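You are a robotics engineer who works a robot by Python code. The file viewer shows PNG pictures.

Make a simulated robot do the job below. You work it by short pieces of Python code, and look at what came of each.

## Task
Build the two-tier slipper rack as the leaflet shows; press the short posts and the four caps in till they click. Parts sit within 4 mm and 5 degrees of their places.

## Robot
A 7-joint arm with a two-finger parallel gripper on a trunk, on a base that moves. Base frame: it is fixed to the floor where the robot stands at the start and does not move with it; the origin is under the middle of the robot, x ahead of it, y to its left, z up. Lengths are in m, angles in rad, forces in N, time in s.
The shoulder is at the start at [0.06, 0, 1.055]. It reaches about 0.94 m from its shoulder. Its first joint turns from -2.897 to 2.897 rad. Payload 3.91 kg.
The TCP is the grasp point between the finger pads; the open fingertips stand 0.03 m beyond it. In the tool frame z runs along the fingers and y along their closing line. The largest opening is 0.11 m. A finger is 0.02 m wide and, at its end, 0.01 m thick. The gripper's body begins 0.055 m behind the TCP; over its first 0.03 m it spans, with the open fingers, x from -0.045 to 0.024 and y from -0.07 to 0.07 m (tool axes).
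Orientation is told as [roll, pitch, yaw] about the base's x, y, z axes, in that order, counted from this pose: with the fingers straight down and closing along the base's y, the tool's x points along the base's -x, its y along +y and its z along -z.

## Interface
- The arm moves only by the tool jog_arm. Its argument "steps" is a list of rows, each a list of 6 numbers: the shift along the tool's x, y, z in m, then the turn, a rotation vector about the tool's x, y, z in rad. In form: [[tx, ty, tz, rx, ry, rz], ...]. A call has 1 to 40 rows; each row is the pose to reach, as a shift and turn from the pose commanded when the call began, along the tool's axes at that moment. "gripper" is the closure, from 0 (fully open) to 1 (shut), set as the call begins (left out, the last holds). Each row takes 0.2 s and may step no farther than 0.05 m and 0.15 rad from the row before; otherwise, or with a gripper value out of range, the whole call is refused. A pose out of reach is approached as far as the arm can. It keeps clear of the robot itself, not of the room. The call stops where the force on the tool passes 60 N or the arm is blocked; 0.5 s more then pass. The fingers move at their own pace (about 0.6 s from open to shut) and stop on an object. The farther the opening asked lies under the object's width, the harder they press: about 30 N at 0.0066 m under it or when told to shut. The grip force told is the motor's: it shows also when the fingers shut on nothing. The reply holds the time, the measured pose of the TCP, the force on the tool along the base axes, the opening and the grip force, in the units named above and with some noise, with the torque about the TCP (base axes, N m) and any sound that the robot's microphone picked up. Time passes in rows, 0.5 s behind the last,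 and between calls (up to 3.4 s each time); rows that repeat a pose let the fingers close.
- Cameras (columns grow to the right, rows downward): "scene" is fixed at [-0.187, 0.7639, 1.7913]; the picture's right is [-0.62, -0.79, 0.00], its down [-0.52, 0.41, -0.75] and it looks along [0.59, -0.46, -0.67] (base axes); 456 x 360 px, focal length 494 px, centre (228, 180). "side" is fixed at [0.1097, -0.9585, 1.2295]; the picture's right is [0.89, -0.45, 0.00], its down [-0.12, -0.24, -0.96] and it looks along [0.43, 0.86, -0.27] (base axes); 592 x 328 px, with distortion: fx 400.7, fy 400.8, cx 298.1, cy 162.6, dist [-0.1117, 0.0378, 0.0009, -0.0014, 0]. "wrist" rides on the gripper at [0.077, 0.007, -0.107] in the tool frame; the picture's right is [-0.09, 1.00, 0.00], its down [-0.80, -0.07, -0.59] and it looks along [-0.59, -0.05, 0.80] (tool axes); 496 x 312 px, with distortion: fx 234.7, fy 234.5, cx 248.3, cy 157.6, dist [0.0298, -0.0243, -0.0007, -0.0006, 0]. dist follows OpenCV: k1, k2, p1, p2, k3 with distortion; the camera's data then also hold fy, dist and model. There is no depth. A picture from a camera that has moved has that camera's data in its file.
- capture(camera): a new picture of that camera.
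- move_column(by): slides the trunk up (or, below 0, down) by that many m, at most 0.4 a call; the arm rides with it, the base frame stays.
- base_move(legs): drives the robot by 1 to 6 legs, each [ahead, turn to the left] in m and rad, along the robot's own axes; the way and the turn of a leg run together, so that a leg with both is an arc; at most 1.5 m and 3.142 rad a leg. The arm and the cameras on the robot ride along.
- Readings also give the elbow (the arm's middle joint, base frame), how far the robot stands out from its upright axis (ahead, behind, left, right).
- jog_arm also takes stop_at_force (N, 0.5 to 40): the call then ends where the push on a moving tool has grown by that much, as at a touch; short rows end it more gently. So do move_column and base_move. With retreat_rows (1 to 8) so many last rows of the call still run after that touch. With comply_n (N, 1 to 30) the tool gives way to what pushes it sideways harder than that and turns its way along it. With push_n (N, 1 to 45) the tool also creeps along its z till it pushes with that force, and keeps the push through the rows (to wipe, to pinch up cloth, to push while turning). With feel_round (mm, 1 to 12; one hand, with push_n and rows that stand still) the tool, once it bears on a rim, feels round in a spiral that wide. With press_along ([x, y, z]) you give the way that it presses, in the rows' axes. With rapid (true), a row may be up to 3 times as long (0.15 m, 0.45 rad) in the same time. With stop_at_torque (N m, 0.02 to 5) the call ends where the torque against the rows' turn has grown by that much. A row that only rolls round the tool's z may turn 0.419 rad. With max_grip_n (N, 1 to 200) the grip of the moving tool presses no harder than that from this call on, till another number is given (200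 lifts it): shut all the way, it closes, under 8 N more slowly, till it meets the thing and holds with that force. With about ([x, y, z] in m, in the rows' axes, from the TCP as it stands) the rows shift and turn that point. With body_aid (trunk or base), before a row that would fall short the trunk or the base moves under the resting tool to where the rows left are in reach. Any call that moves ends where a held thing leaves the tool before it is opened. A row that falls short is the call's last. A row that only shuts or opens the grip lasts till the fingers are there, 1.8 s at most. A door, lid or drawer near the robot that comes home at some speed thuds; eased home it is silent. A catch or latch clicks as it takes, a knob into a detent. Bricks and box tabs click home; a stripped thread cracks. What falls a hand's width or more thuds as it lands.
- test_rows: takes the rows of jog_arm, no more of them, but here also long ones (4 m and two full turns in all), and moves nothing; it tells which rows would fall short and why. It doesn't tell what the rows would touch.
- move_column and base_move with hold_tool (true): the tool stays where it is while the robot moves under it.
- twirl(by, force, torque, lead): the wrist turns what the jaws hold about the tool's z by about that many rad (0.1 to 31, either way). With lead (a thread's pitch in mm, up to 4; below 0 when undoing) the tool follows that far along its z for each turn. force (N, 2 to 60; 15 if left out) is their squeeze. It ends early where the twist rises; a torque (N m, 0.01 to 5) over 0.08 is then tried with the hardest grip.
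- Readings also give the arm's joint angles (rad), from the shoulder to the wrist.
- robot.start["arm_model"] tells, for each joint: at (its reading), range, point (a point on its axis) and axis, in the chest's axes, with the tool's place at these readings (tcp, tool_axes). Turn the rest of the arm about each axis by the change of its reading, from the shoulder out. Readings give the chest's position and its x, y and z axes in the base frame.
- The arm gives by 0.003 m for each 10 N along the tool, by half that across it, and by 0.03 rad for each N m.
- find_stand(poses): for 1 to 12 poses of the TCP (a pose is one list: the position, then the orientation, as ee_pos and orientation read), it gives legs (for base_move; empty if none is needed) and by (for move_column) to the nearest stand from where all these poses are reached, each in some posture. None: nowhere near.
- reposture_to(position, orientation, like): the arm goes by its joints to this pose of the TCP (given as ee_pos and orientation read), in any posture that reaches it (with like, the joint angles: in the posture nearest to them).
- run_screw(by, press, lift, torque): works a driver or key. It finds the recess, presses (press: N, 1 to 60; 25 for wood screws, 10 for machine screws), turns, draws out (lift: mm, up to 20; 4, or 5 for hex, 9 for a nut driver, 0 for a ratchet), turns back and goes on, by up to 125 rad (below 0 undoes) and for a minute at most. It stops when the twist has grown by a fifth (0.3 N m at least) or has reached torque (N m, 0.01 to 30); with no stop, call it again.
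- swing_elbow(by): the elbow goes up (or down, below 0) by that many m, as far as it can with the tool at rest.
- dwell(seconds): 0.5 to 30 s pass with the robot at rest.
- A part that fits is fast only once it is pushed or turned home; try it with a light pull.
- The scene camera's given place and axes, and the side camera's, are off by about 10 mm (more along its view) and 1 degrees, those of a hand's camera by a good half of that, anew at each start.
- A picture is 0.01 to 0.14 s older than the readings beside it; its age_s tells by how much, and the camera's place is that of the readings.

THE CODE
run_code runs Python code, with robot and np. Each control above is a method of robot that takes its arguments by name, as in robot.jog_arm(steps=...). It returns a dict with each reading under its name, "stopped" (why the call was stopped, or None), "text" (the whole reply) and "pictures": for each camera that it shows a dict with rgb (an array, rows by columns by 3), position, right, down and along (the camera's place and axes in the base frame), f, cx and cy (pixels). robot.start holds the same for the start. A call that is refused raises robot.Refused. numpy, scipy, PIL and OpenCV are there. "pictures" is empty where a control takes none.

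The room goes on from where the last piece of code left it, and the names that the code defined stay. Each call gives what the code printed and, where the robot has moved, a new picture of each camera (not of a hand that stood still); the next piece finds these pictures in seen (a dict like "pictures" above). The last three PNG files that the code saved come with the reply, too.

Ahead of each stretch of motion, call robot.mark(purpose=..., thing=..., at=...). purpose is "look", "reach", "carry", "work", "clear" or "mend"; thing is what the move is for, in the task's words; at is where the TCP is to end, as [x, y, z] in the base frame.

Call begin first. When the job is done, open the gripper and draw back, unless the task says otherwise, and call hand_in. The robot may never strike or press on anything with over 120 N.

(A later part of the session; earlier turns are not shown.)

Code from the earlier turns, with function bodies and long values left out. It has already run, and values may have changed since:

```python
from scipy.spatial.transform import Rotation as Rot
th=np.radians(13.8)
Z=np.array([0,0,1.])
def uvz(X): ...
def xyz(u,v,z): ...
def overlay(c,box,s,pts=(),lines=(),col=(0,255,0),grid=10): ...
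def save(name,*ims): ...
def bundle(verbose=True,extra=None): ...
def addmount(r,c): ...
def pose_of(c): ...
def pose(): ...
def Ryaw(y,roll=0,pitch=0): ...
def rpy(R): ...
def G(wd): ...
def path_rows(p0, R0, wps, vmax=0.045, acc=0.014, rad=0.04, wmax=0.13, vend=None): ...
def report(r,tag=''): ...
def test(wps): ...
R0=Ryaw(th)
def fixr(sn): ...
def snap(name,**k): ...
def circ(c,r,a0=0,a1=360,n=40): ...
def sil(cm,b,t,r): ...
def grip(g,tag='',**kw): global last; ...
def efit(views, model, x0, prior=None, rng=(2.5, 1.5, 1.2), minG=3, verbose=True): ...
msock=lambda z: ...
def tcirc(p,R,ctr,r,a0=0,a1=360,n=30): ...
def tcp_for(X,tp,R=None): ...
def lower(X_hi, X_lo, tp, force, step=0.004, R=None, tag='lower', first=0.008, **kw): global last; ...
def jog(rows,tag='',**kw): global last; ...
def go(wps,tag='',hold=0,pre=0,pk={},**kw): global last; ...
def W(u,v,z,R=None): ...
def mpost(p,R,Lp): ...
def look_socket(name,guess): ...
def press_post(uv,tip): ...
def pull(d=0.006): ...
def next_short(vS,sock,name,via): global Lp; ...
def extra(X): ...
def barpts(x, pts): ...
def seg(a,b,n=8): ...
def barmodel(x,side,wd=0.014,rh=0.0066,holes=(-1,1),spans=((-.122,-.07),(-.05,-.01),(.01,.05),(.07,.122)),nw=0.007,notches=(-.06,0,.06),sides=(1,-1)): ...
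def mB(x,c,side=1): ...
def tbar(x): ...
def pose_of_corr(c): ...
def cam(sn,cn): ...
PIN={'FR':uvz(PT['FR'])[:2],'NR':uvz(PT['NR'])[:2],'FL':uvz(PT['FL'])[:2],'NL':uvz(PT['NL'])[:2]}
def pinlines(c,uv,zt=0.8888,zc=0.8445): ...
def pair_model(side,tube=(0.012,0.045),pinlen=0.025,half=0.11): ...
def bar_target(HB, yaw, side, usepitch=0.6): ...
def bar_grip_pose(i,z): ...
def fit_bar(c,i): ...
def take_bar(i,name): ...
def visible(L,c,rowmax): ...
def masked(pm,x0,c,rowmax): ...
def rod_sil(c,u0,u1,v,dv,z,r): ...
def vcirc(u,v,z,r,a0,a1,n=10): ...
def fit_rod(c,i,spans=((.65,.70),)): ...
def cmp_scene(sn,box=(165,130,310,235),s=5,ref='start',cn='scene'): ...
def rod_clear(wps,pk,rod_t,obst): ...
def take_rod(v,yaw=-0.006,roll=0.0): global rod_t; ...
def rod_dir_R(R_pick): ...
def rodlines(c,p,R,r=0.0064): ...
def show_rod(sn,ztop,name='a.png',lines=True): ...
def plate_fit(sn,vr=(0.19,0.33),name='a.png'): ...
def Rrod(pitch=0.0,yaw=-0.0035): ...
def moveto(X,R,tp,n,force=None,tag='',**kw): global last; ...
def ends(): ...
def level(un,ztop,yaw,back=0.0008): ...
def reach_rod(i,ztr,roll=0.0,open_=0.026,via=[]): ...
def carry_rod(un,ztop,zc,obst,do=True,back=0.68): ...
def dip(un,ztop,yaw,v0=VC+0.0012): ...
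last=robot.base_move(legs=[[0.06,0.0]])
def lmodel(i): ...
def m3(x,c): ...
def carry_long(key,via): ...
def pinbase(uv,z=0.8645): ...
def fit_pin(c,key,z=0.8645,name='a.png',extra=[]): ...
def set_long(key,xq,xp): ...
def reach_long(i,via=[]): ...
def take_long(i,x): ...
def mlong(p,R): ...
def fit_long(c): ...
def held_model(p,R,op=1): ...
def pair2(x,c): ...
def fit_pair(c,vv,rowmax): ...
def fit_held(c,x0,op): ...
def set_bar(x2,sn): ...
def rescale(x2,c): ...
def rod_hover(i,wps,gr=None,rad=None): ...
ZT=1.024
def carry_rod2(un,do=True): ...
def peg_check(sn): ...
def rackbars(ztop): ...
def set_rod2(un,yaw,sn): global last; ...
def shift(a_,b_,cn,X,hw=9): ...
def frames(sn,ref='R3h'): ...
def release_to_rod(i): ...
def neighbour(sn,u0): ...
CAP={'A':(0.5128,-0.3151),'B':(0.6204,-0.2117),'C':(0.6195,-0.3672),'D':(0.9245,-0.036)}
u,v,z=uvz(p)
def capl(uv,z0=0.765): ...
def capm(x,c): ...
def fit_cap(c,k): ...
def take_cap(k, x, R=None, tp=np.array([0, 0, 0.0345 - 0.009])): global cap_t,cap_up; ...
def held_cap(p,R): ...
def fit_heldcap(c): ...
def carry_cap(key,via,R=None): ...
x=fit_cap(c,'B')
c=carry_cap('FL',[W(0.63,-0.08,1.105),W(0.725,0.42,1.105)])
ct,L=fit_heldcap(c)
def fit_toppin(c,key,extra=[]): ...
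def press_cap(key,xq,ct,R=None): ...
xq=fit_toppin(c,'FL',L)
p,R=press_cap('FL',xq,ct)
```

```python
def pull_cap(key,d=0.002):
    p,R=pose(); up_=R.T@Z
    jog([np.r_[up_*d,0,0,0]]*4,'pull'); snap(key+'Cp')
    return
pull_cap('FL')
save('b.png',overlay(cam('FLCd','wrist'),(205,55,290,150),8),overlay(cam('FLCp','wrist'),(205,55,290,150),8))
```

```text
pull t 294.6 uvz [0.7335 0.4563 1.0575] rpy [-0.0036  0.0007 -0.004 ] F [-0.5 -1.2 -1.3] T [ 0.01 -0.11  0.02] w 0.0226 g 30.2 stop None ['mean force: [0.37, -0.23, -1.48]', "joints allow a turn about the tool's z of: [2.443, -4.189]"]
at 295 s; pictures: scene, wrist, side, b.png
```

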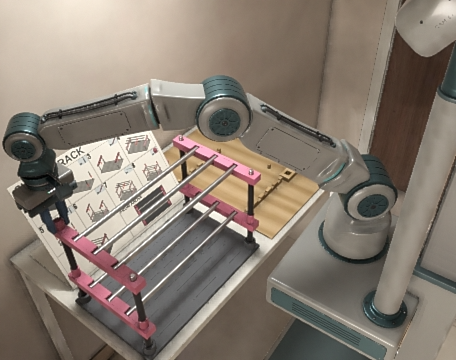

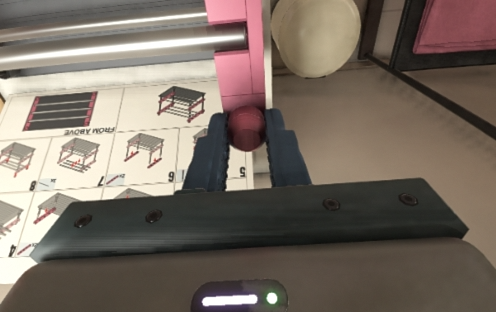

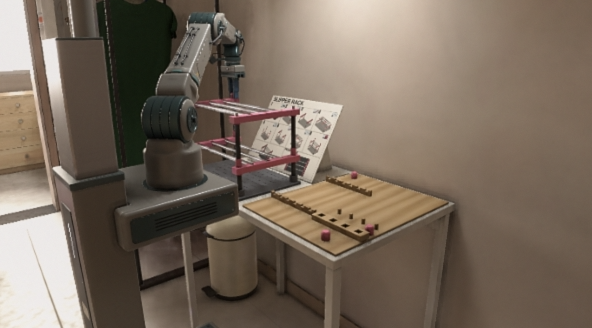

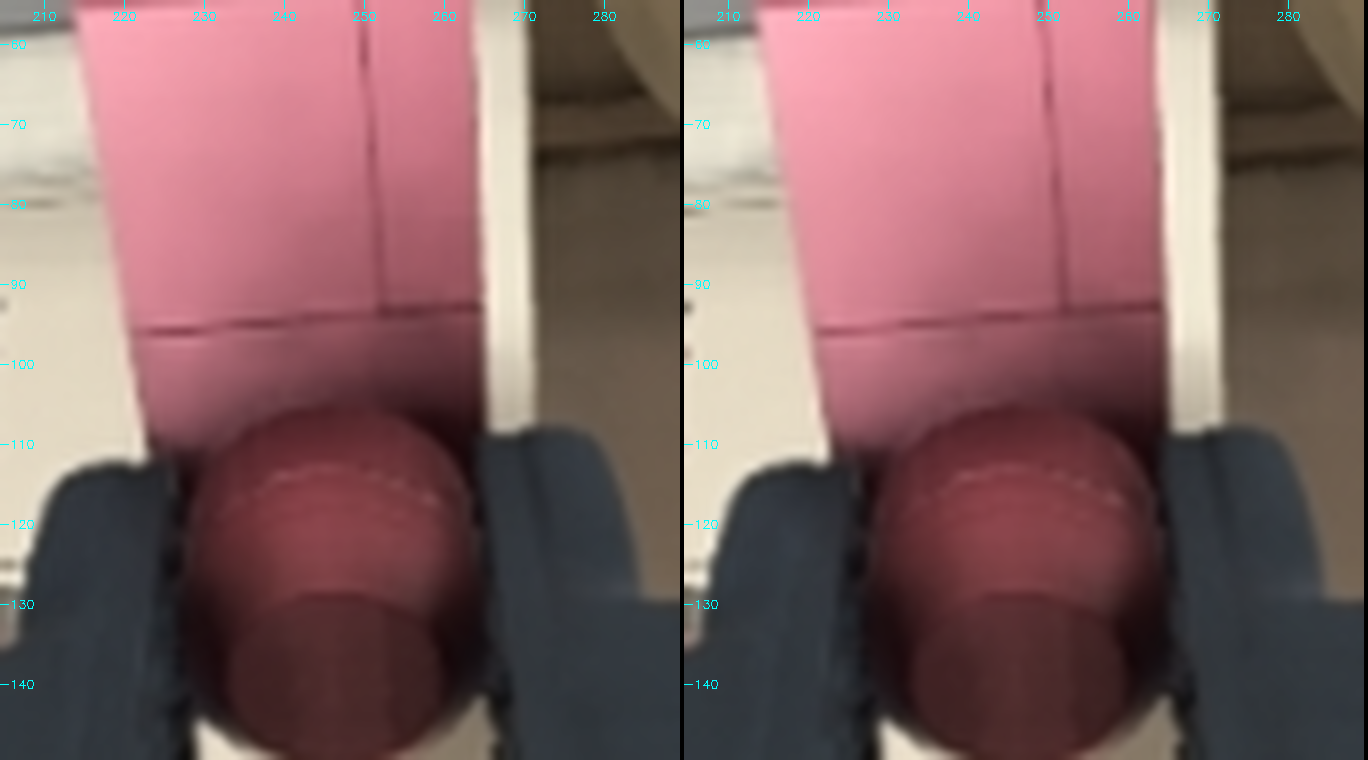

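```python
def next_cap(k,via,rad,Rg=None,hover=0.036,opening=0.038,back=0.002):
    Rg=R0 if Rg is None else Rg
    p,R=pose(); up_=R.T@Z
    if back: jog([np.r_[-up_*back,0,0,0]],'ease')
    p,R=pose(); u,v,z=uvz(p)
    robot.mark(purpose='clear',thing='cap',at=list(p+0.05*Z))
    grip(G(opening),'open'); snap('Crel'+k)
    tp=np.array([0,0,0.0255]); A=tcp_for(xyz(*CAP[k],0.774),tp,Rg)
    robot.mark(purpose='reach',thing='cap',at=list(A))
    go([(xyz(u,v,1.115),R)]+via+[(A+0.15*Z,Rg),(A+hover*Z,Rg)],pk=dict(rad=rad,wmax=0.14))
    snap('C%sh'%k); c=cam('C%sh'%k,'wrist'); x=fit_cap(c,k)
    save('a.png',overlay(c,(195,50,305,160),7,lines=capm(x,c)),overlay(cam('Crel'+k,'wrist'),(195,50,305,160),7))
    return c,x
c,x=next_cap('C',[W(0.65,-0.05,1.11)],[0.025,0.08,0.05]); frames('CCh')
save('b.png',overlay(cam('CCh','scene'),(40,125,270,300),6))
```

```text
ease t 295.1 uvz [0.7314 0.4538 1.0577] rpy [-0.0001  0.0006 -0.0039] F [-0.2 -0.1 -1. ] T [ 0.1  -0.09 -0.02] w 0.0226 g 30.3 stop None ["joints allow a turn about the tool's z of: [2.443, -4.189]"]
open t 295.7 uvz [0.7316 0.4541 1.0576] rpy [ 0.0005  0.0004 -0.0039] F [0.1 0.2 1.1] T [-0.02 -0.01  0.02] w 0.0375 g 0.0 stop None ['mean force: [-0.02, 0.08, -0.15]', "joints allow a turn about the tool's z of: [2.443, -4.189]"]
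 n=25 t 301.2 uvz [ 0.6196 -0.3671  0.8377] rpy [ 0.0001  0.0002 -0.004 ] F [ 0.4 -0.6  0. ] T [-0.02 -0.    0.01] w 0.0375 g 0.1 stop None ["joints allow a turn about the tool's z of: [4.712, -3.142]"]
efit [ 0.6181 -0.3649] n 54 / 62 rms px 0.29
bar shifts px {'FR': array([-0.08, -0.  ], dtype=float32), 'NR': array([ 0.11, -0.38], dtype=float32), 'FL': array([-3.33, -3.89], dtype=float32), 'NL': array([-0.03,  0.04], dtype=float32)}
at 301 s; pictures: scene, wrist, side, a.png, b.png
```

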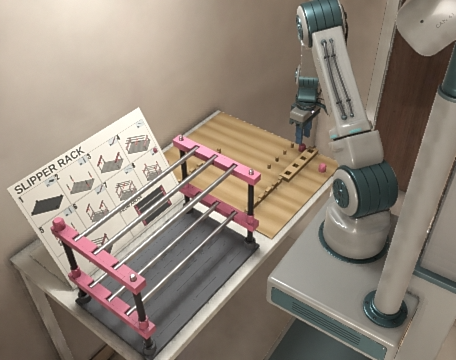

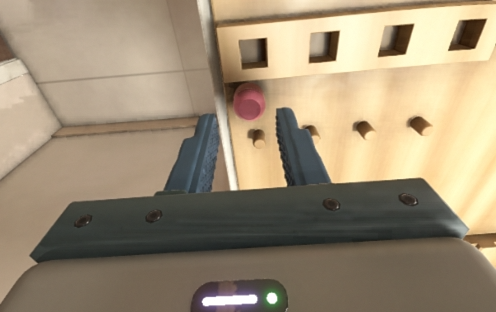

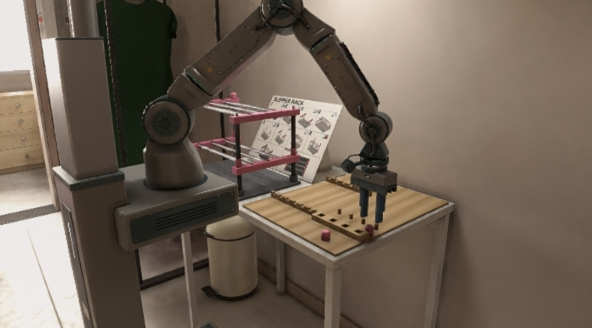

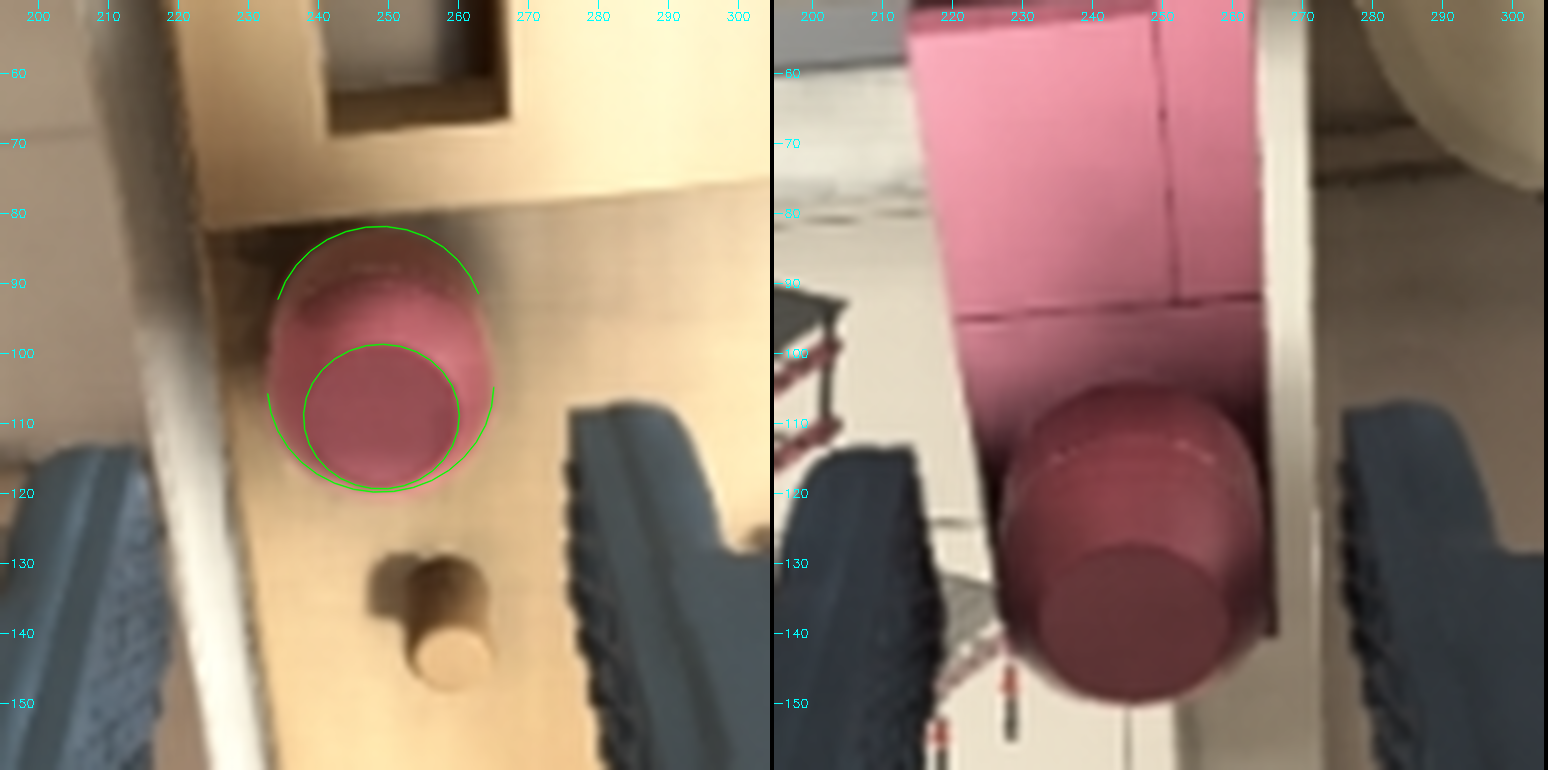

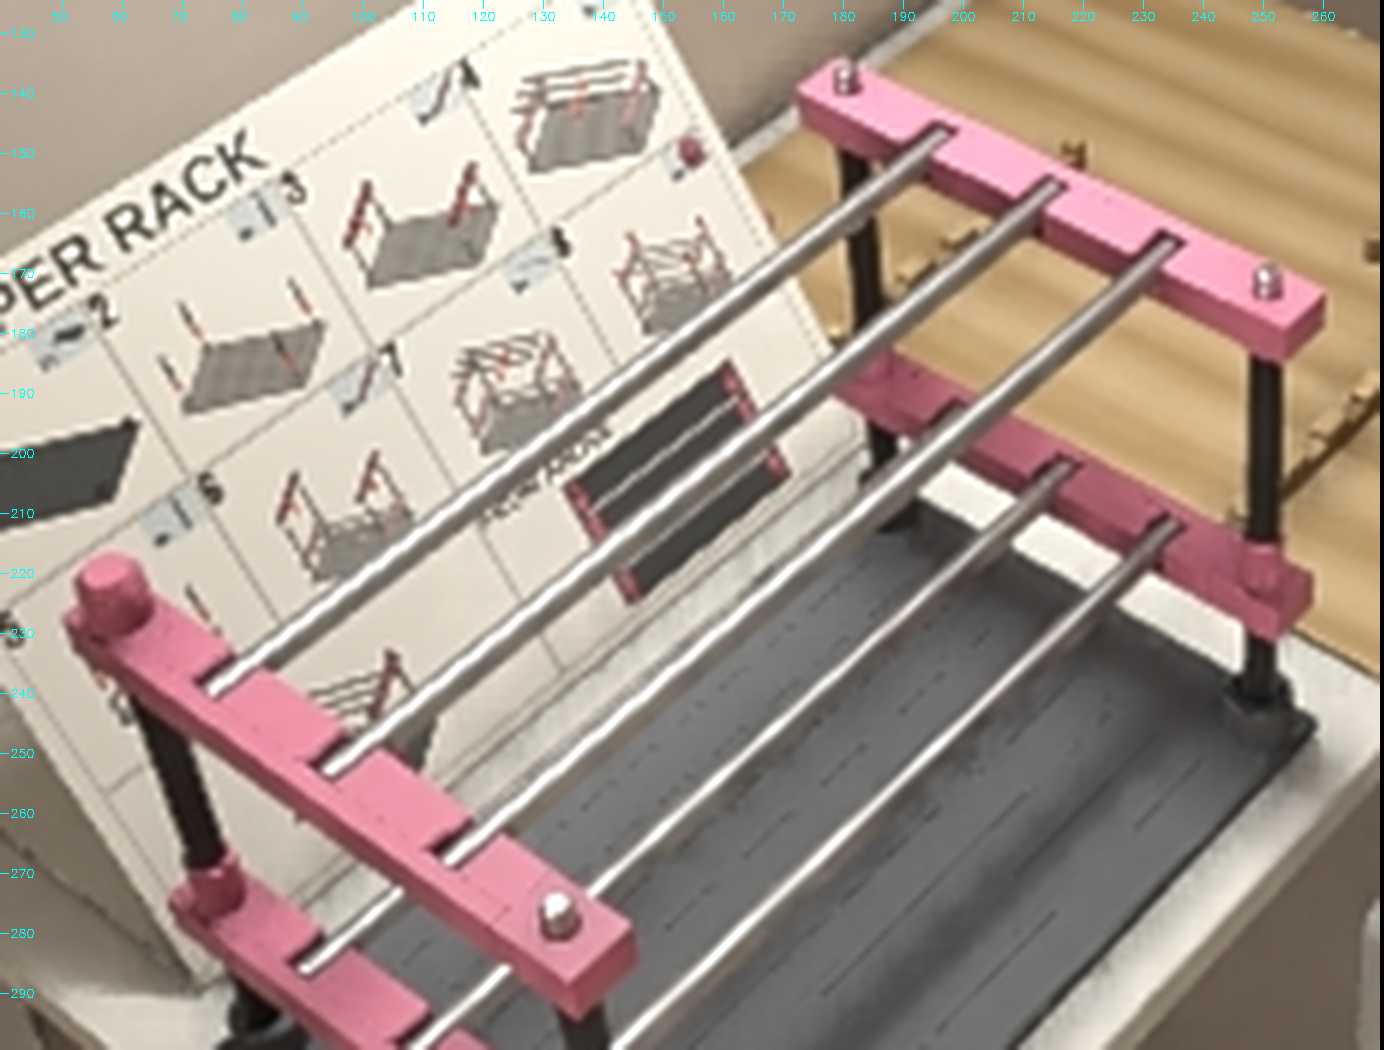

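```python
print(x, uvz(pose()[0]) if isinstance(pose(),tuple) else pose())
take_cap('C',x)
c=carry_cap('NL',[W(0.61,-0.10,1.11),W(0.52,0.42,1.11)])
ct,L=fit_heldcap(c); xq=fit_toppin(c,'NL',L)
print(ct,xq,PIN['NL'])
```

```text
[ 0.6181 -0.3649] [ 0.6196 -0.3671  0.8377]
 n=4 t 302.3 uvz [ 0.619  -0.3658  0.8008] rpy [-0.0011 -0.0008  0.0046] F [ 0.8  0.8 -0.3] T [-0.01  0.    0.03] w 0.0375 g 0.2 stop None ["joints allow a turn about the tool's z of: [4.712, -3.142]"]
shut t 302.9 uvz [ 0.619  -0.3658  0.8007] rpy [-0.001  -0.0008  0.0045] F [0.3 0.5 0. ] T [-0.    0.02 -0.02] w 0.0232 g 30.0 stop None ['mean force: [-0.04, 0.23, 0.48]', "joints allow a turn about the tool's z of: [4.712, -3.142]"]
cap foot in tool [0.0009 0.     0.0357]
 n=25 t 308.4 uvz [0.5123 0.4568 1.0877] rpy [ 0.0053  0.0004 -0.003 ] F [ 0.1 -1.  -0.2] T [ 0.    0.02 -0.02] w 0.0232 g 30.5 stop None ["joints allow a turn about the tool's z of: [1.92, -4.887]"]
efit [-0.0005  0.      0.0003] n 41 / 46 rms px 0.29
efit [0.5102 0.4558] n 34 / 40 rms px 0.21
[0.0004 0.     0.0354] [0.5102 0.4558] [0.5117 0.4551]
at 308 s; pictures: scene, wrist, side, a.png
```

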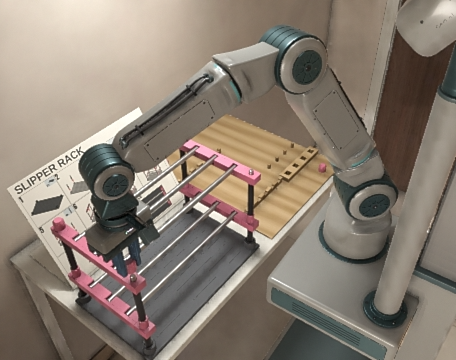

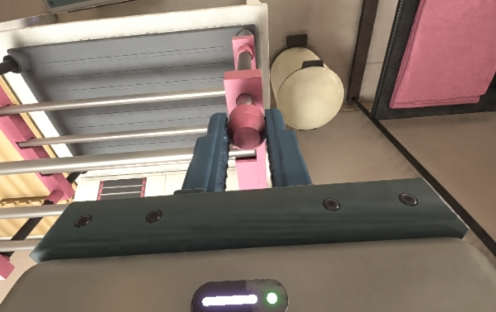

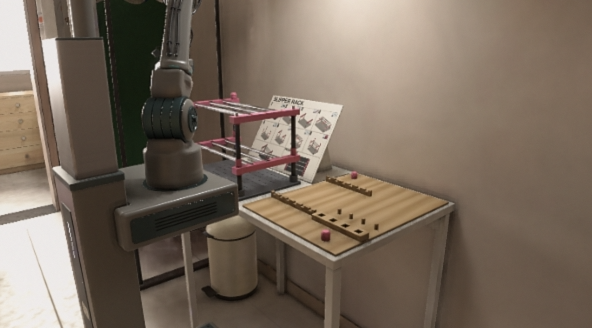

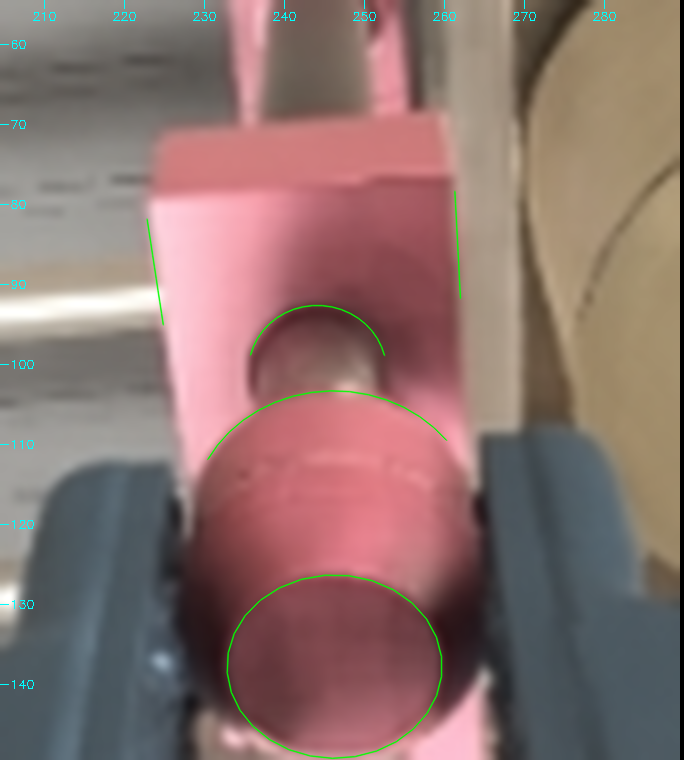

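```python
press_cap('NL',xq,ct)
save('a.png',overlay(cam('NLCd','wrist'),(195,50,305,160),7))
```

```text
lower t 310.9 uvz [0.5106 0.4546 1.0593] rpy [-0.0009 -0.0018  0.0013] F [ 1.1 -0.4  8.7] T [-0.03 -0.02 -0.03] w 0.0232 g 29.8 stop None ["joints allow a turn about the tool's z of: [1.92, -4.887]", 'heard: snap']
   point at [0.5103 0.4546 1.0239]
at 311 s; pictures: scene, wrist, side, a.png
```

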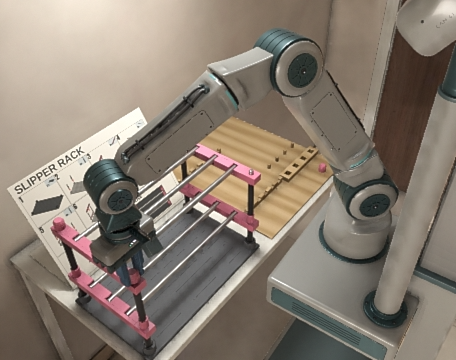

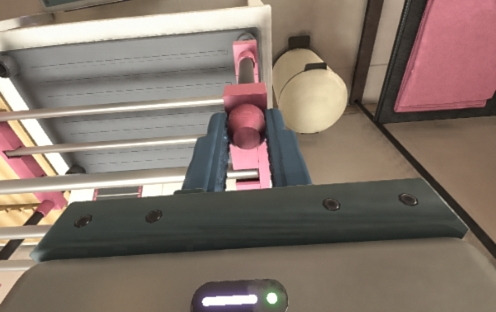

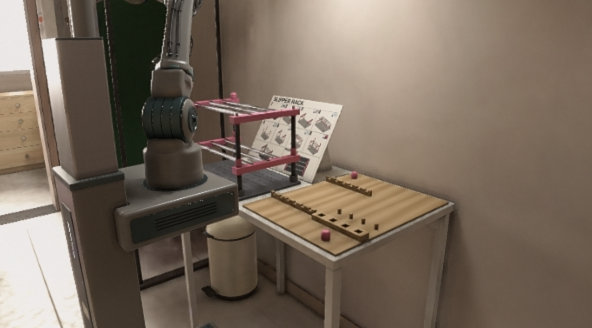

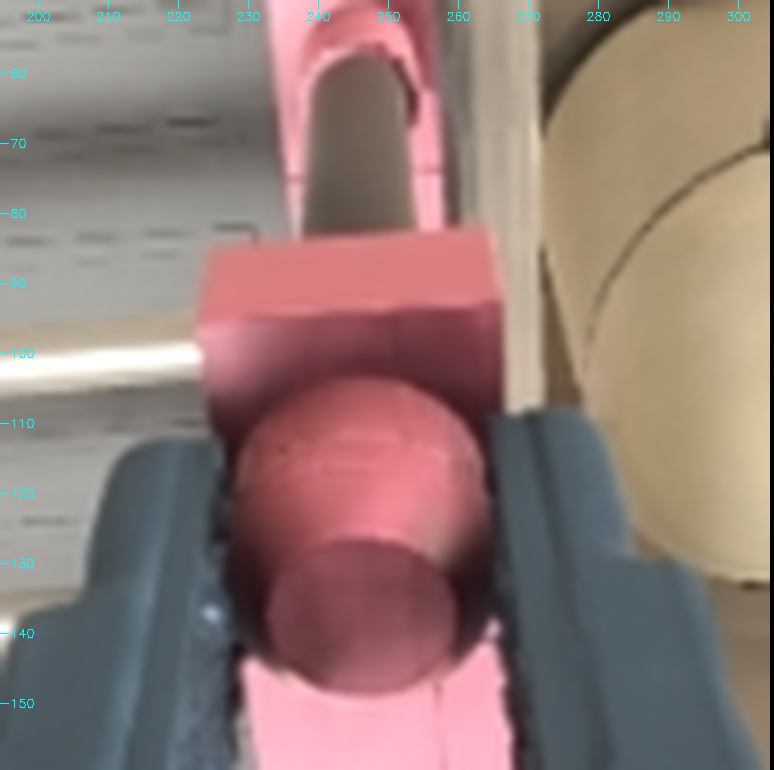

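```python
pull_cap('NL')
save('a.png',overlay(cam('NLCd','wrist'),(205,55,290,150),6),overlay(cam('NLCp','wrist'),(205,55,290,150),6))
```

```text
pull t 311.8 uvz [0.5105 0.4549 1.0595] rpy [-0.0057 -0.0009  0.0022] F [ 0.3 -0.1  8.5] T [-0.01 -0.04 -0.03] w 0.0232 g 30.0 stop None ['mean force: [0.31, -0.43, 7.01]', "joints allow a turn about the tool's z of: [1.92, -4.887]"]
at 312 s; pictures: scene, wrist, side, a.png
```

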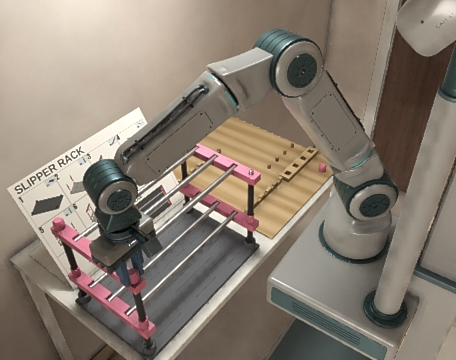

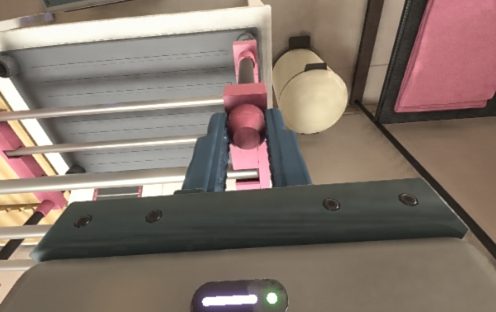

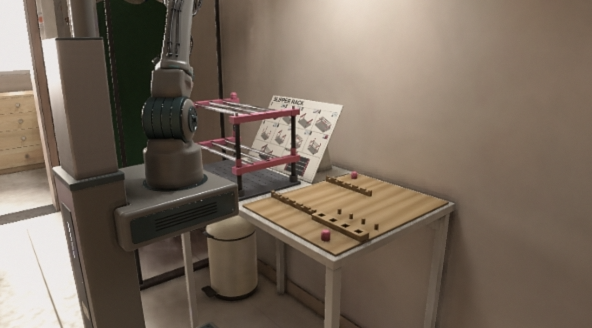

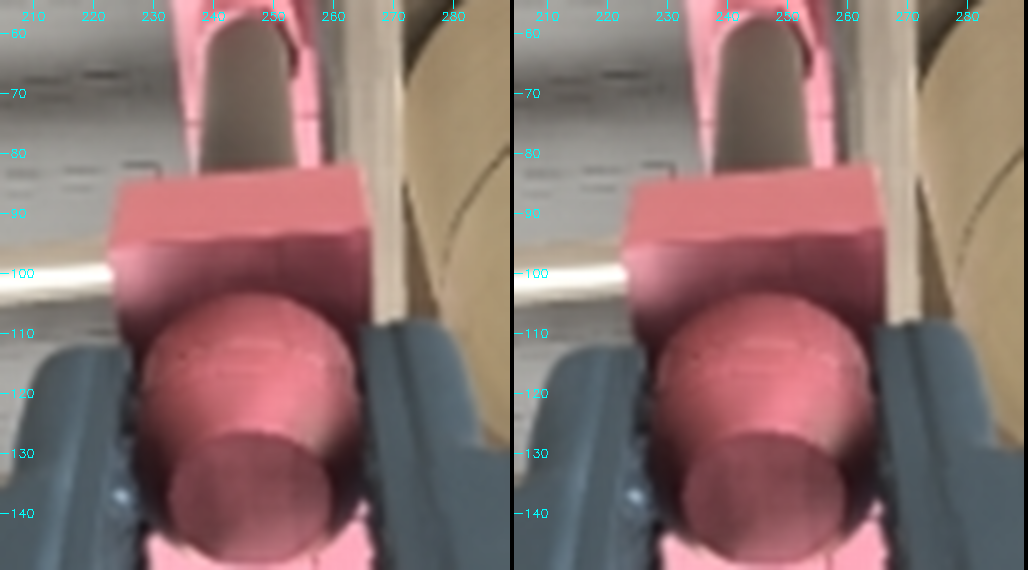

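```python
pull_cap('NL',0.004)
save('a.png',overlay(cam('NLCd','wrist'),(205,55,290,150),6),overlay(cam('NLCp','wrist'),(205,55,290,150),6))
```

```text
pull t 312.7 uvz [0.5102 0.4548 1.0597] rpy [-0.0065 -0.002   0.0025] F [ 1.3  0.2 -1.9] T [ 0.06 -0.13  0.  ] w 0.0232 g 30.2 stop None ['mean force: [1.04, 0.24, -1.71]', "joints allow a turn about the tool's z of: [1.92, -4.887]"]
at 313 s; pictures: scene, wrist, side, a.png
```

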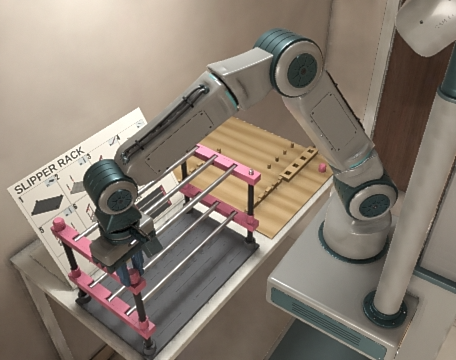

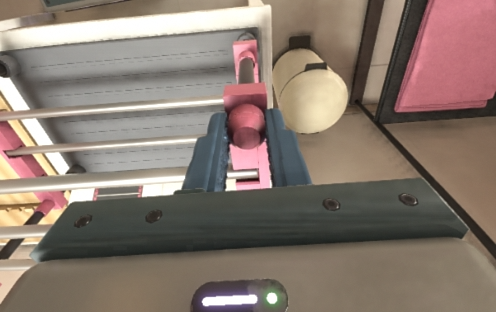

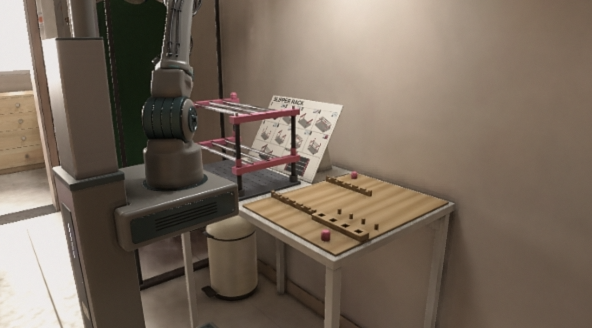

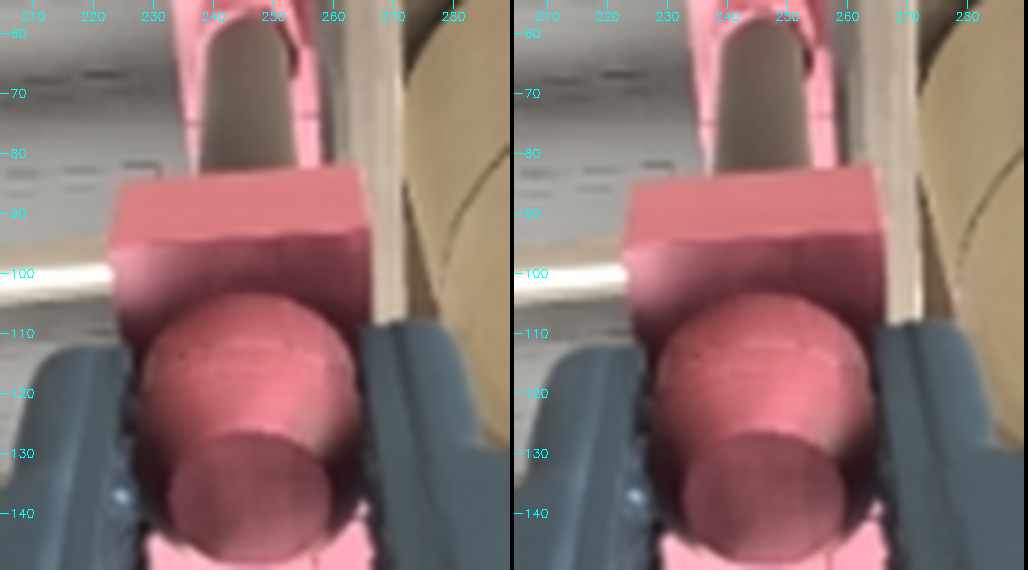

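```python
import itertools
def body_pts(hw=0.07):
    P=[]
    for zz in (-0.055,-0.085):
        for xx in np.linspace(-0.045,0.024,4):
            for yy in np.linspace(-hw,hw,7): P.append([xx,yy,zz])
    for zz in np.linspace(-0.085,-0.30,10):
        for a in np.linspace(0,2*np.pi,24,endpoint=False): P.append([0.06*np.cos(a),0.06*np.sin(a),zz])
    for d in itertools.product((-.02,.02),(-.045,.045),(-.02,.02)): P.append(np.array([0.077,0.007,-0.107])+d)
    return np.array(P)
leaf=np.array([[0.78+0.15*t,0.030+s,0.77+0.25*t] for t in np.linspace(0,1,30) for s in np.linspace(0,0.2,21)])
from scipy.spatial import cKDTree
TL=cKDTree(leaf)
def clear(p,R,hw=0.07):
    Q=np.array([uvz(p+R@q) for q in body_pts(hw)])
    return 1.0-Q[:,0].max(), TL.query(Q)[0].min(), 0.03-Q[Q[:,2]<1.04][:,1].max() if (Q[:,2]<1.04).any() else 9
tpD=np.array([0,0,0.0245])
for yaw in (0,30,45,55,65,75,90):
    for ln in (0,0.3,0.45):
        R=Ryaw(th+np.radians(yaw),pitch=-ln); A=tcp_for(xyz(*CAP['D'],0.775),tpD,R)
        print(yaw,ln,'z dir',np.round(uvz(R@[0,0,1.]),2),np.round(clear(A,R),3),np.round(clear(A,R,0.055),3))
snap('preD')
cs=cam('preD','side'); 
Ls=[seg(xyz(0.78,0.03,0.77),xyz(0.93,0.03,1.02),10),seg(xyz(1.0,-0.45,0.765),xyz(1.0,0.1,0.765),10),circ(xyz(*CAP['D'],0.765),.012,0,360,12)]
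save('a.png',overlay(cs,(270,85,470,225),5,lines=Ls),overlay(cam('preD','scene'),(110,90,260,190),5,lines=Ls))
print(robot.capture(camera='wrist').keys())
```

```text
0 0 z dir [ 0.  0. -1.] [ 0.016  0.008 -0.004] [0.016 0.008 0.006]
0 0.3 z dir [ 0.3   0.   -0.96] [ 0.051  0.008 -0.004] [0.051 0.008 0.006]
0 0.45 z dir [ 0.43  0.   -0.9 ] [ 0.069  0.008 -0.004] [0.069 0.008 0.006]
30 0 z dir [ 0.  0. -1.] [ 0.002  0.008 -0.017] [ 0.009  0.008 -0.004]
30 0.3 z dir [ 0.26  0.15 -0.96] [ 0.024  0.026 -0.004] [0.031 0.03  0.009]
30 0.45 z dir [ 0.38  0.22 -0.9 ] [0.035 0.024 0.002] [0.043 0.037 0.015]
45 0 z dir [ 0.  0. -1.] [-0.006  0.008 -0.015] [ 0.005  0.008 -0.005]
45 0.3 z dir [ 0.21  0.21 -0.96] [0.012 0.026 0.003] [0.023 0.039 0.013]
45 0.45 z dir [ 0.31  0.31 -0.9 ] [0.022 0.026 0.012] [0.032 0.04  0.023]
55 0 z dir [ 0.  0. -1.] [-0.008  0.009 -0.011] [ 0.005  0.009 -0.002]
55 0.3 z dir [ 0.17  0.24 -0.96] [0.007 0.024 0.01 ] [0.019 0.038 0.018]
55 0.45 z dir [ 0.25  0.36 -0.9 ] [0.015 0.033 0.021] [0.027 0.044 0.03 ]
65 0 z dir [ 0.  0. -1.] [-0.007  0.006 -0.004] [0.007 0.006 0.002]
65 0.3 z dir [ 0.12  0.27 -0.96] [0.004 0.029 0.019] [0.017 0.04  0.025]
65 0.45 z dir [ 0.18  0.39 -0.9 ] [0.01  0.038 0.031] [0.023 0.05  0.037]
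75 0 z dir [ 0.  0. -1.] [-0.004  0.008  0.004] [0.011 0.008 0.006]
75 0.3 z dir [ 0.08  0.29 -0.96] [0.003 0.036 0.029] [0.017 0.045 0.033]
75 0.45 z dir [ 0.11  0.42 -0.9 ] [0.006 0.046 0.042] [0.021 0.055 0.046]
90 0 z dir [ 0.  0. -1.] [0.005 0.008 0.006] [0.016 0.008 0.006]
90 0.3 z dir [-0.    0.3  -0.96] [0.005 0.049 0.041] [0.015 0.055 0.041]
90 0.45 z dir [-0.    0.43 -0.9 ] [0.005 0.062 0.06 ] [0.015 0.066 0.06 ]
dict_keys(['stopped', 'text', 'taken', 'pictures'])
at 313 s; pictures: a.png
```

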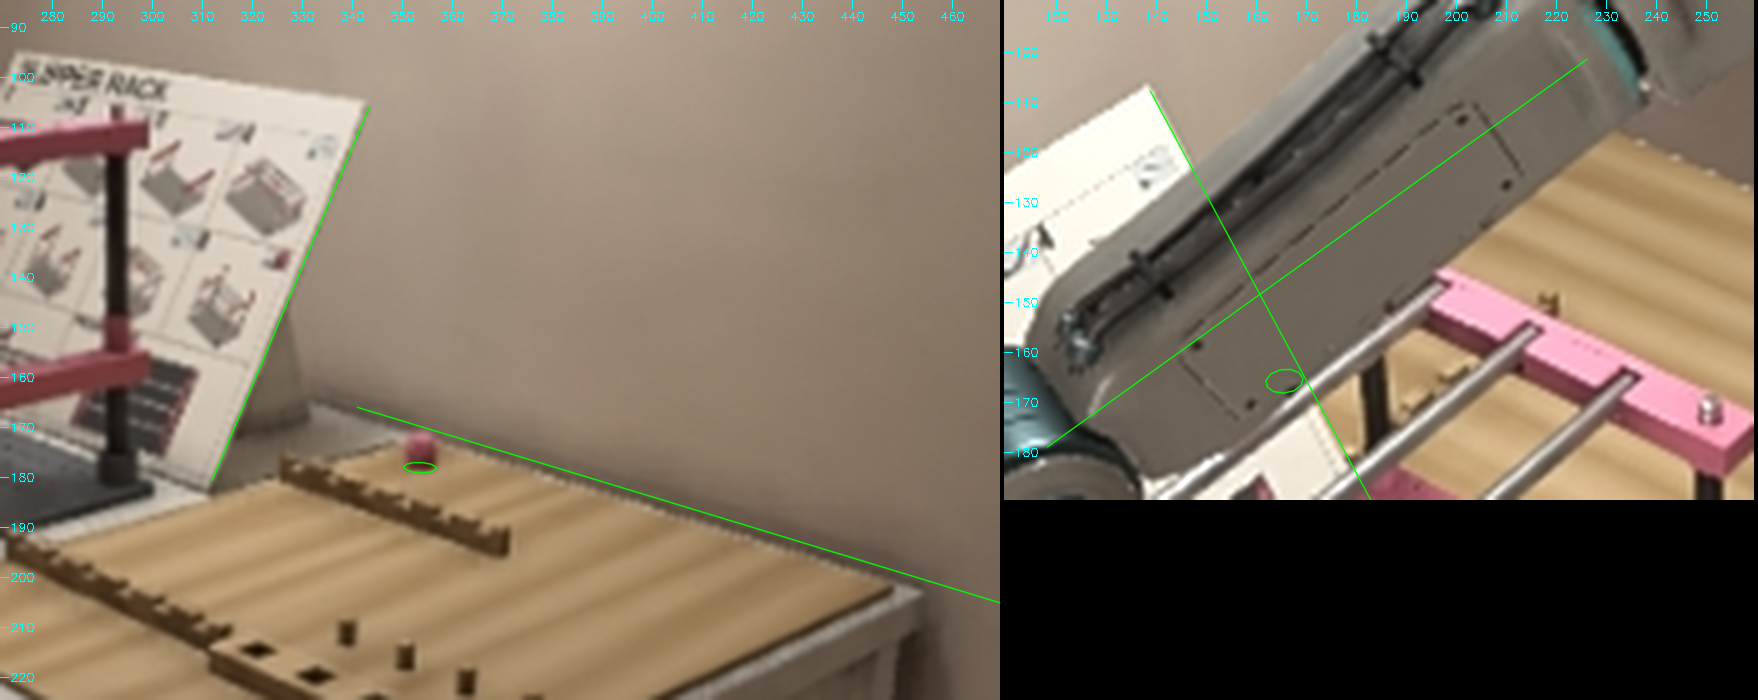

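```python
RD=Ryaw(th+np.radians(45),pitch=-0.42); tpD=np.array([0.003,0,0.0235]); zD=RD@[0,0,1.]
AD=tcp_for(xyz(*CAP['D'],0.777),tpD,RD); print(uvz(AD),'low corner',uvz(AD+RD@[0.01,0,0.03]),uvz(AD+RD@[-0.01,0,0.03]))
p,R=pose(); u,v,z=uvz(p)
Rm=Ryaw(th+np.radians(30),pitch=-0.28)
wpsD=[(xyz(u,v,1.118),R),(xyz(0.72,-0.06,1.125),Rm),(AD-0.20*zD,RD),(AD-0.042*zD,RD)]
pkD=dict(rad=[0.025,0.08,0.06],wmax=0.14)
rows=path_rows(p,R,wpsD,**pkD); print(len(rows))
for r in rows:
    P=p+R@np.array(r[:3]); Rr=R@Rot.from_rotvec(r[3:]).as_matrix()
    print(np.round(uvz(P),3),np.round(clear(P,Rr),3))
print(robot.test_rows(steps=[list(map(float,r)) for r in rows])['text'])
FRt=tcp_for(xyz(*PIN['FR'],1.036),tpD,RD)
print(test([(AD,RD),(AD-0.15*zD,RD),(FRt+0.04*Z,RD),(FRt-0.006*Z,RD)]))
```

```text
[ 0.9197 -0.0408  0.7997] low corner [ 0.9219 -0.0386  0.7682] [ 0.9348 -0.0257  0.7764]
25
[0.51  0.455 1.073] [0.43  0.408 9.   ]
[0.51  0.454 1.101] [0.43  0.421 9.   ]
[0.522 0.426 1.118] [0.419 0.41  9.   ]
[0.538 0.387 1.119] [0.406 0.386 9.   ]
[0.553 0.349 1.119] [0.392 0.365 9.   ]
[0.569 0.31  1.12 ] [0.378 0.348 9.   ]
[0.585 0.272 1.12 ] [0.363 0.333 9.   ]
[0.601 0.233 1.121] [0.346 0.319 9.   ]
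[0.616 0.194 1.122] [0.33  0.306 9.   ]
[0.632 0.156 1.122] [0.313 0.292 9.   ]
[0.648 0.117 1.123] [0.296 0.279 9.   ]
[0.663 0.079 1.123] [0.28  0.267 9.   ]
[0.679 0.04  1.124] [0.263 0.258 9.   ]
[0.695 0.002 1.124] [0.246 0.256 9.   ]
[ 0.715 -0.033  1.118] [0.226 0.25  9.   ]
[ 0.74  -0.059  1.102] [0.2   0.234 9.   ]
[ 0.768 -0.073  1.077] [0.172 0.208 9.   ]
[ 0.795 -0.08   1.049] [0.143 0.179 9.   ]
[ 0.823 -0.088  1.022] [0.115 0.153 9.   ]
[ 0.849 -0.092  0.99 ] [0.089 0.129 0.101]
[ 0.87  -0.088  0.953] [0.068 0.1   0.055]
[ 0.884 -0.077  0.913] [0.053 0.067 0.044]
[ 0.896 -0.065  0.876] [0.042 0.039 0.032]
[ 0.904 -0.057  0.851] [0.034 0.024 0.024]
[ 0.908 -0.053  0.838] [0.03  0.022 0.02 ]
every row is in reach
every row is in reach
at 313 s; pictures: scene, wrist, side
```

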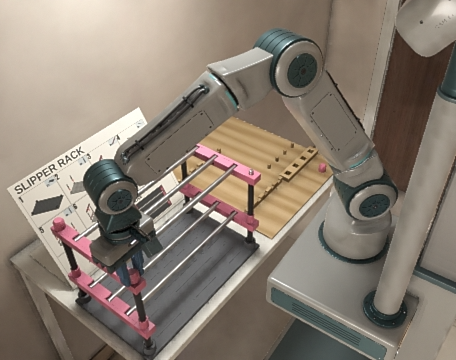

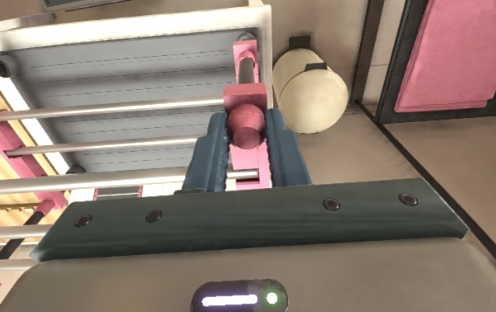

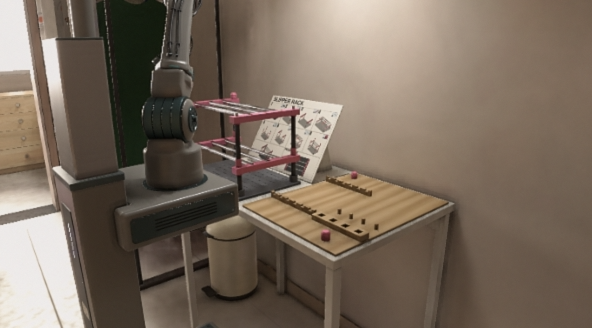

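```python
p,R=pose()
robot.mark(purpose='clear',thing='cap',at=list(p+0.05*Z))
grip(G(0.040),'open'); snap('CrelD')
robot.mark(purpose='reach',thing='cap',at=list(AD))
go(wpsD,pk=pkD)
snap('CDh'); c=cam('CDh','wrist')
def capm2(x,c):
    X=xyz(x[0],x[1],0.765); d=uvz(c['position']-X); ac=np.degrees(np.arctan2(d[1],d[0]))
    L=[circ(X+0.023*Z,.008,0,360,30),circ(X,.012,ac-70,ac+70,14)]
    for sg in (1,-1):
        a=np.radians(ac+sg*85); q=xyz(x[0]+.012*np.cos(a),x[1]+.012*np.sin(a),0.765); L.append(seg(q+0.003*Z,q+0.014*Z,6))
    return L
x=efit([c],capm2,CAP['D'],[.01,.01],rng=(3.5,2,1.2)); print(x)
save('a.png',overlay(c,(195,50,305,160),7,lines=capm2(x,c)),overlay(cam('CrelD','wrist'),(195,50,305,160),7))
```

```text
open t 313.3 uvz [0.5131 0.4554 1.0606] rpy [-0.0042 -0.0024  0.0031] F [ 0.1  0.9 -0.3] T [-0.01  0.   -0.01] w 0.0401 g 0.1 stop None ['mean force: [0.45, 0.27, -0.75]', "joints allow a turn about the tool's z of: [1.92, -4.887]"]
 n=25 t 318.8 uvz [ 0.9051 -0.0549  0.8378] rpy [ 0.0049 -0.415   0.786 ] F [ 0.9 -0.1  0.6] T [-0.   -0.01  0.02] w 0.0401 g 0.1 stop None ["joints allow a turn about the tool's z of: [4.712, -2.618]"]
efit [ 0.9276 -0.0329] n 55 / 56 rms px 0.37
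[ 0.9276 -0.0329]
at 319 s; pictures: scene, wrist, side, a.png
```

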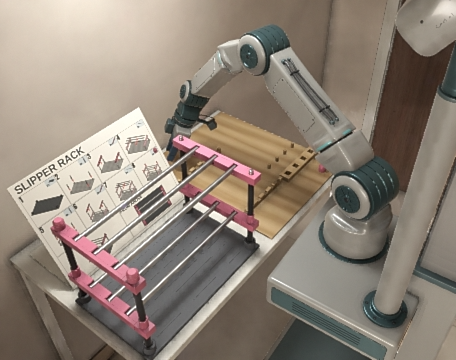

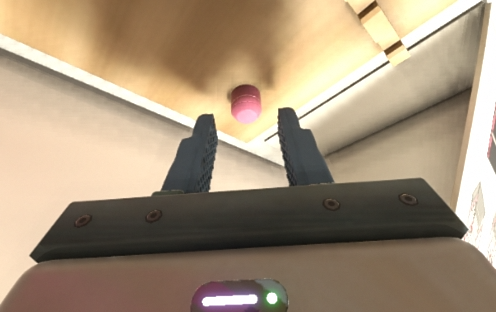

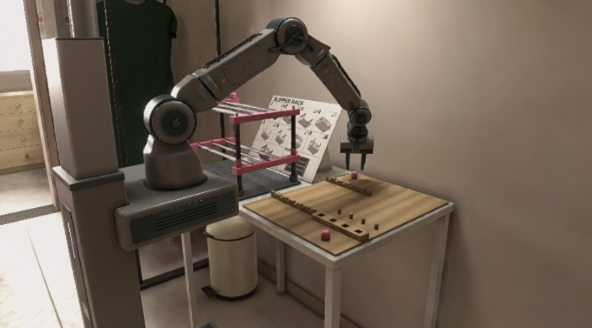

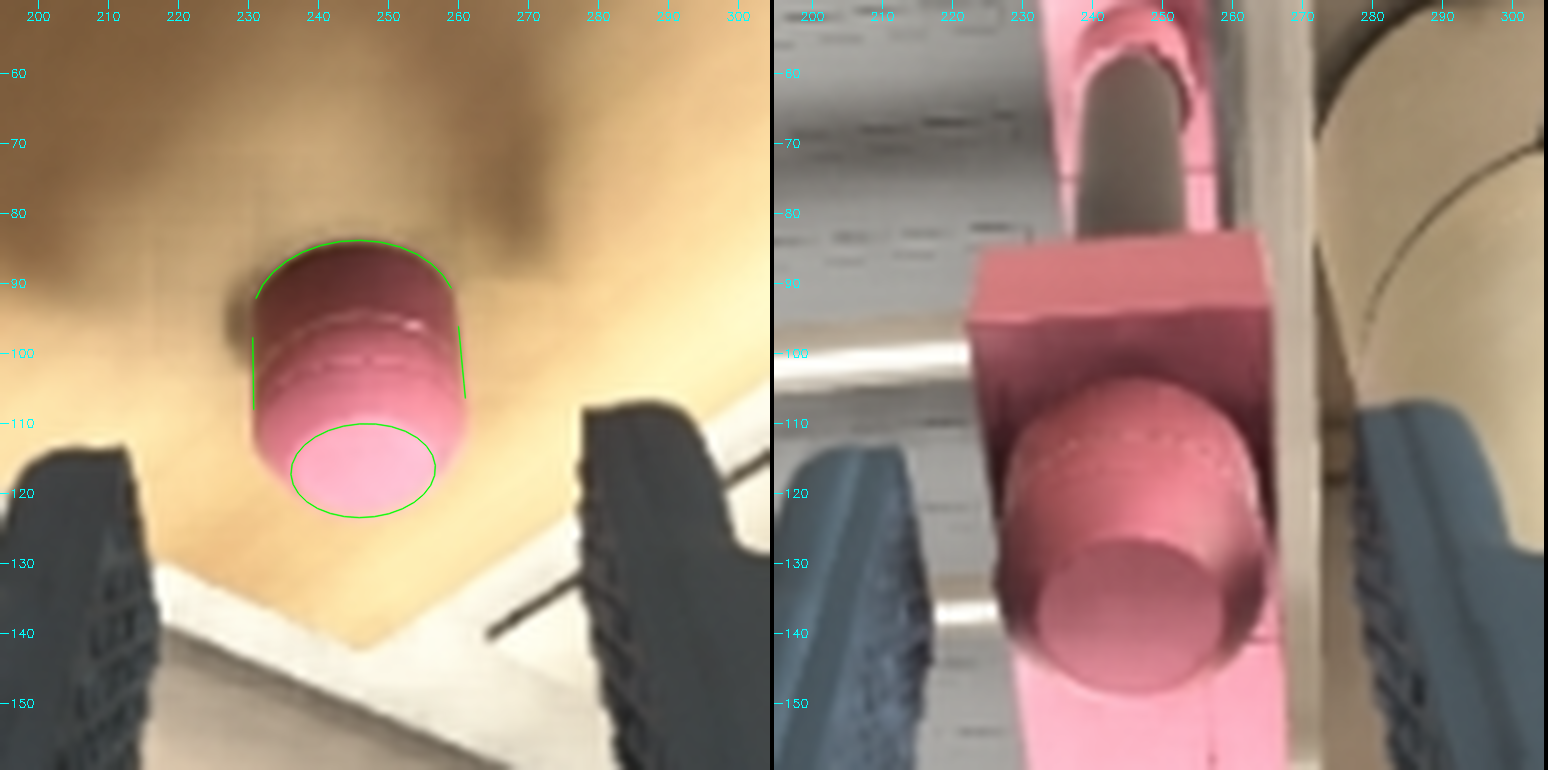

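```python
for i in range(3): print(uvz(pose()[0]), uvz(c['_p']))
def capm3(x,c):
    X=xyz(x[0],x[1],x[2]); d=uvz(c['position']-X); ac=np.degrees(np.arctan2(d[1],d[0]))
    L=[circ(X+0.023*Z,.008,0,360,30),circ(X,.012,ac-70,ac+70,14)]
    for sg in (1,-1):
        a=np.radians(ac+sg*85); q=xyz(x[0]+.012*np.cos(a),x[1]+.012*np.sin(a),x[2]); L.append(seg(q+0.003*Z,q+0.014*Z,12))
    return L
x3=efit([c],capm3,[*x,0.765],[.01,.01,.01],rng=(2,1.5,1.2)); print(x3)
for nm,k in (('CCh',[0.6181,-0.3649]),):
    print(nm,efit([cam(nm,'wrist')],capm3,[*k,0.765],[.01,.01,.01],rng=(2,1.5,1.2)))
p,R=pose()
def finger(p,R,w):
    L=[]
    for sg in (1,-1):
        y=sg*(w/2+0.005)
        L.append(np.array([p+R@[a,y,b] for a,b in [(.01,-.03),(.01,.03),(-.01,.03),(-.01,-.03)]]))
    return L
cs=cam('CDh','side'); 
save('a.png',overlay(cs,(325,120,385,190),12,lines=capm2(x,cs)+finger(p,R,0.04)))
A=tcp_for(xyz(*x,0.777),tpD,RD); print(uvz(A),clear(A,RD),clear(A,RD,0.055))
```

```text
[ 0.9051 -0.0549  0.8378] [ 0.9051 -0.0549  0.8378]
[ 0.9051 -0.0549  0.8378] [ 0.9051 -0.0549  0.8378]
[ 0.9051 -0.0549  0.8378] [ 0.9051 -0.0549  0.8378]
efit [ 0.9284 -0.0322  0.7639] n 67 / 68 rms px 0.33
[ 0.9284 -0.0322  0.7639]
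efit [ 0.6181 -0.3651  0.7652] n 63 / 68 rms px 0.24
CCh [ 0.6181 -0.3651  0.7652]
[ 0.9228 -0.0378  0.7997] (np.float64(0.014521175733827607), np.float64(0.02379585962572958), np.float64(0.005060398900586616)) (np.float64(0.025127777451625755), np.float64(0.03744167264956667), np.float64(0.015667000618384816))
at 319 s; pictures: a.png
```

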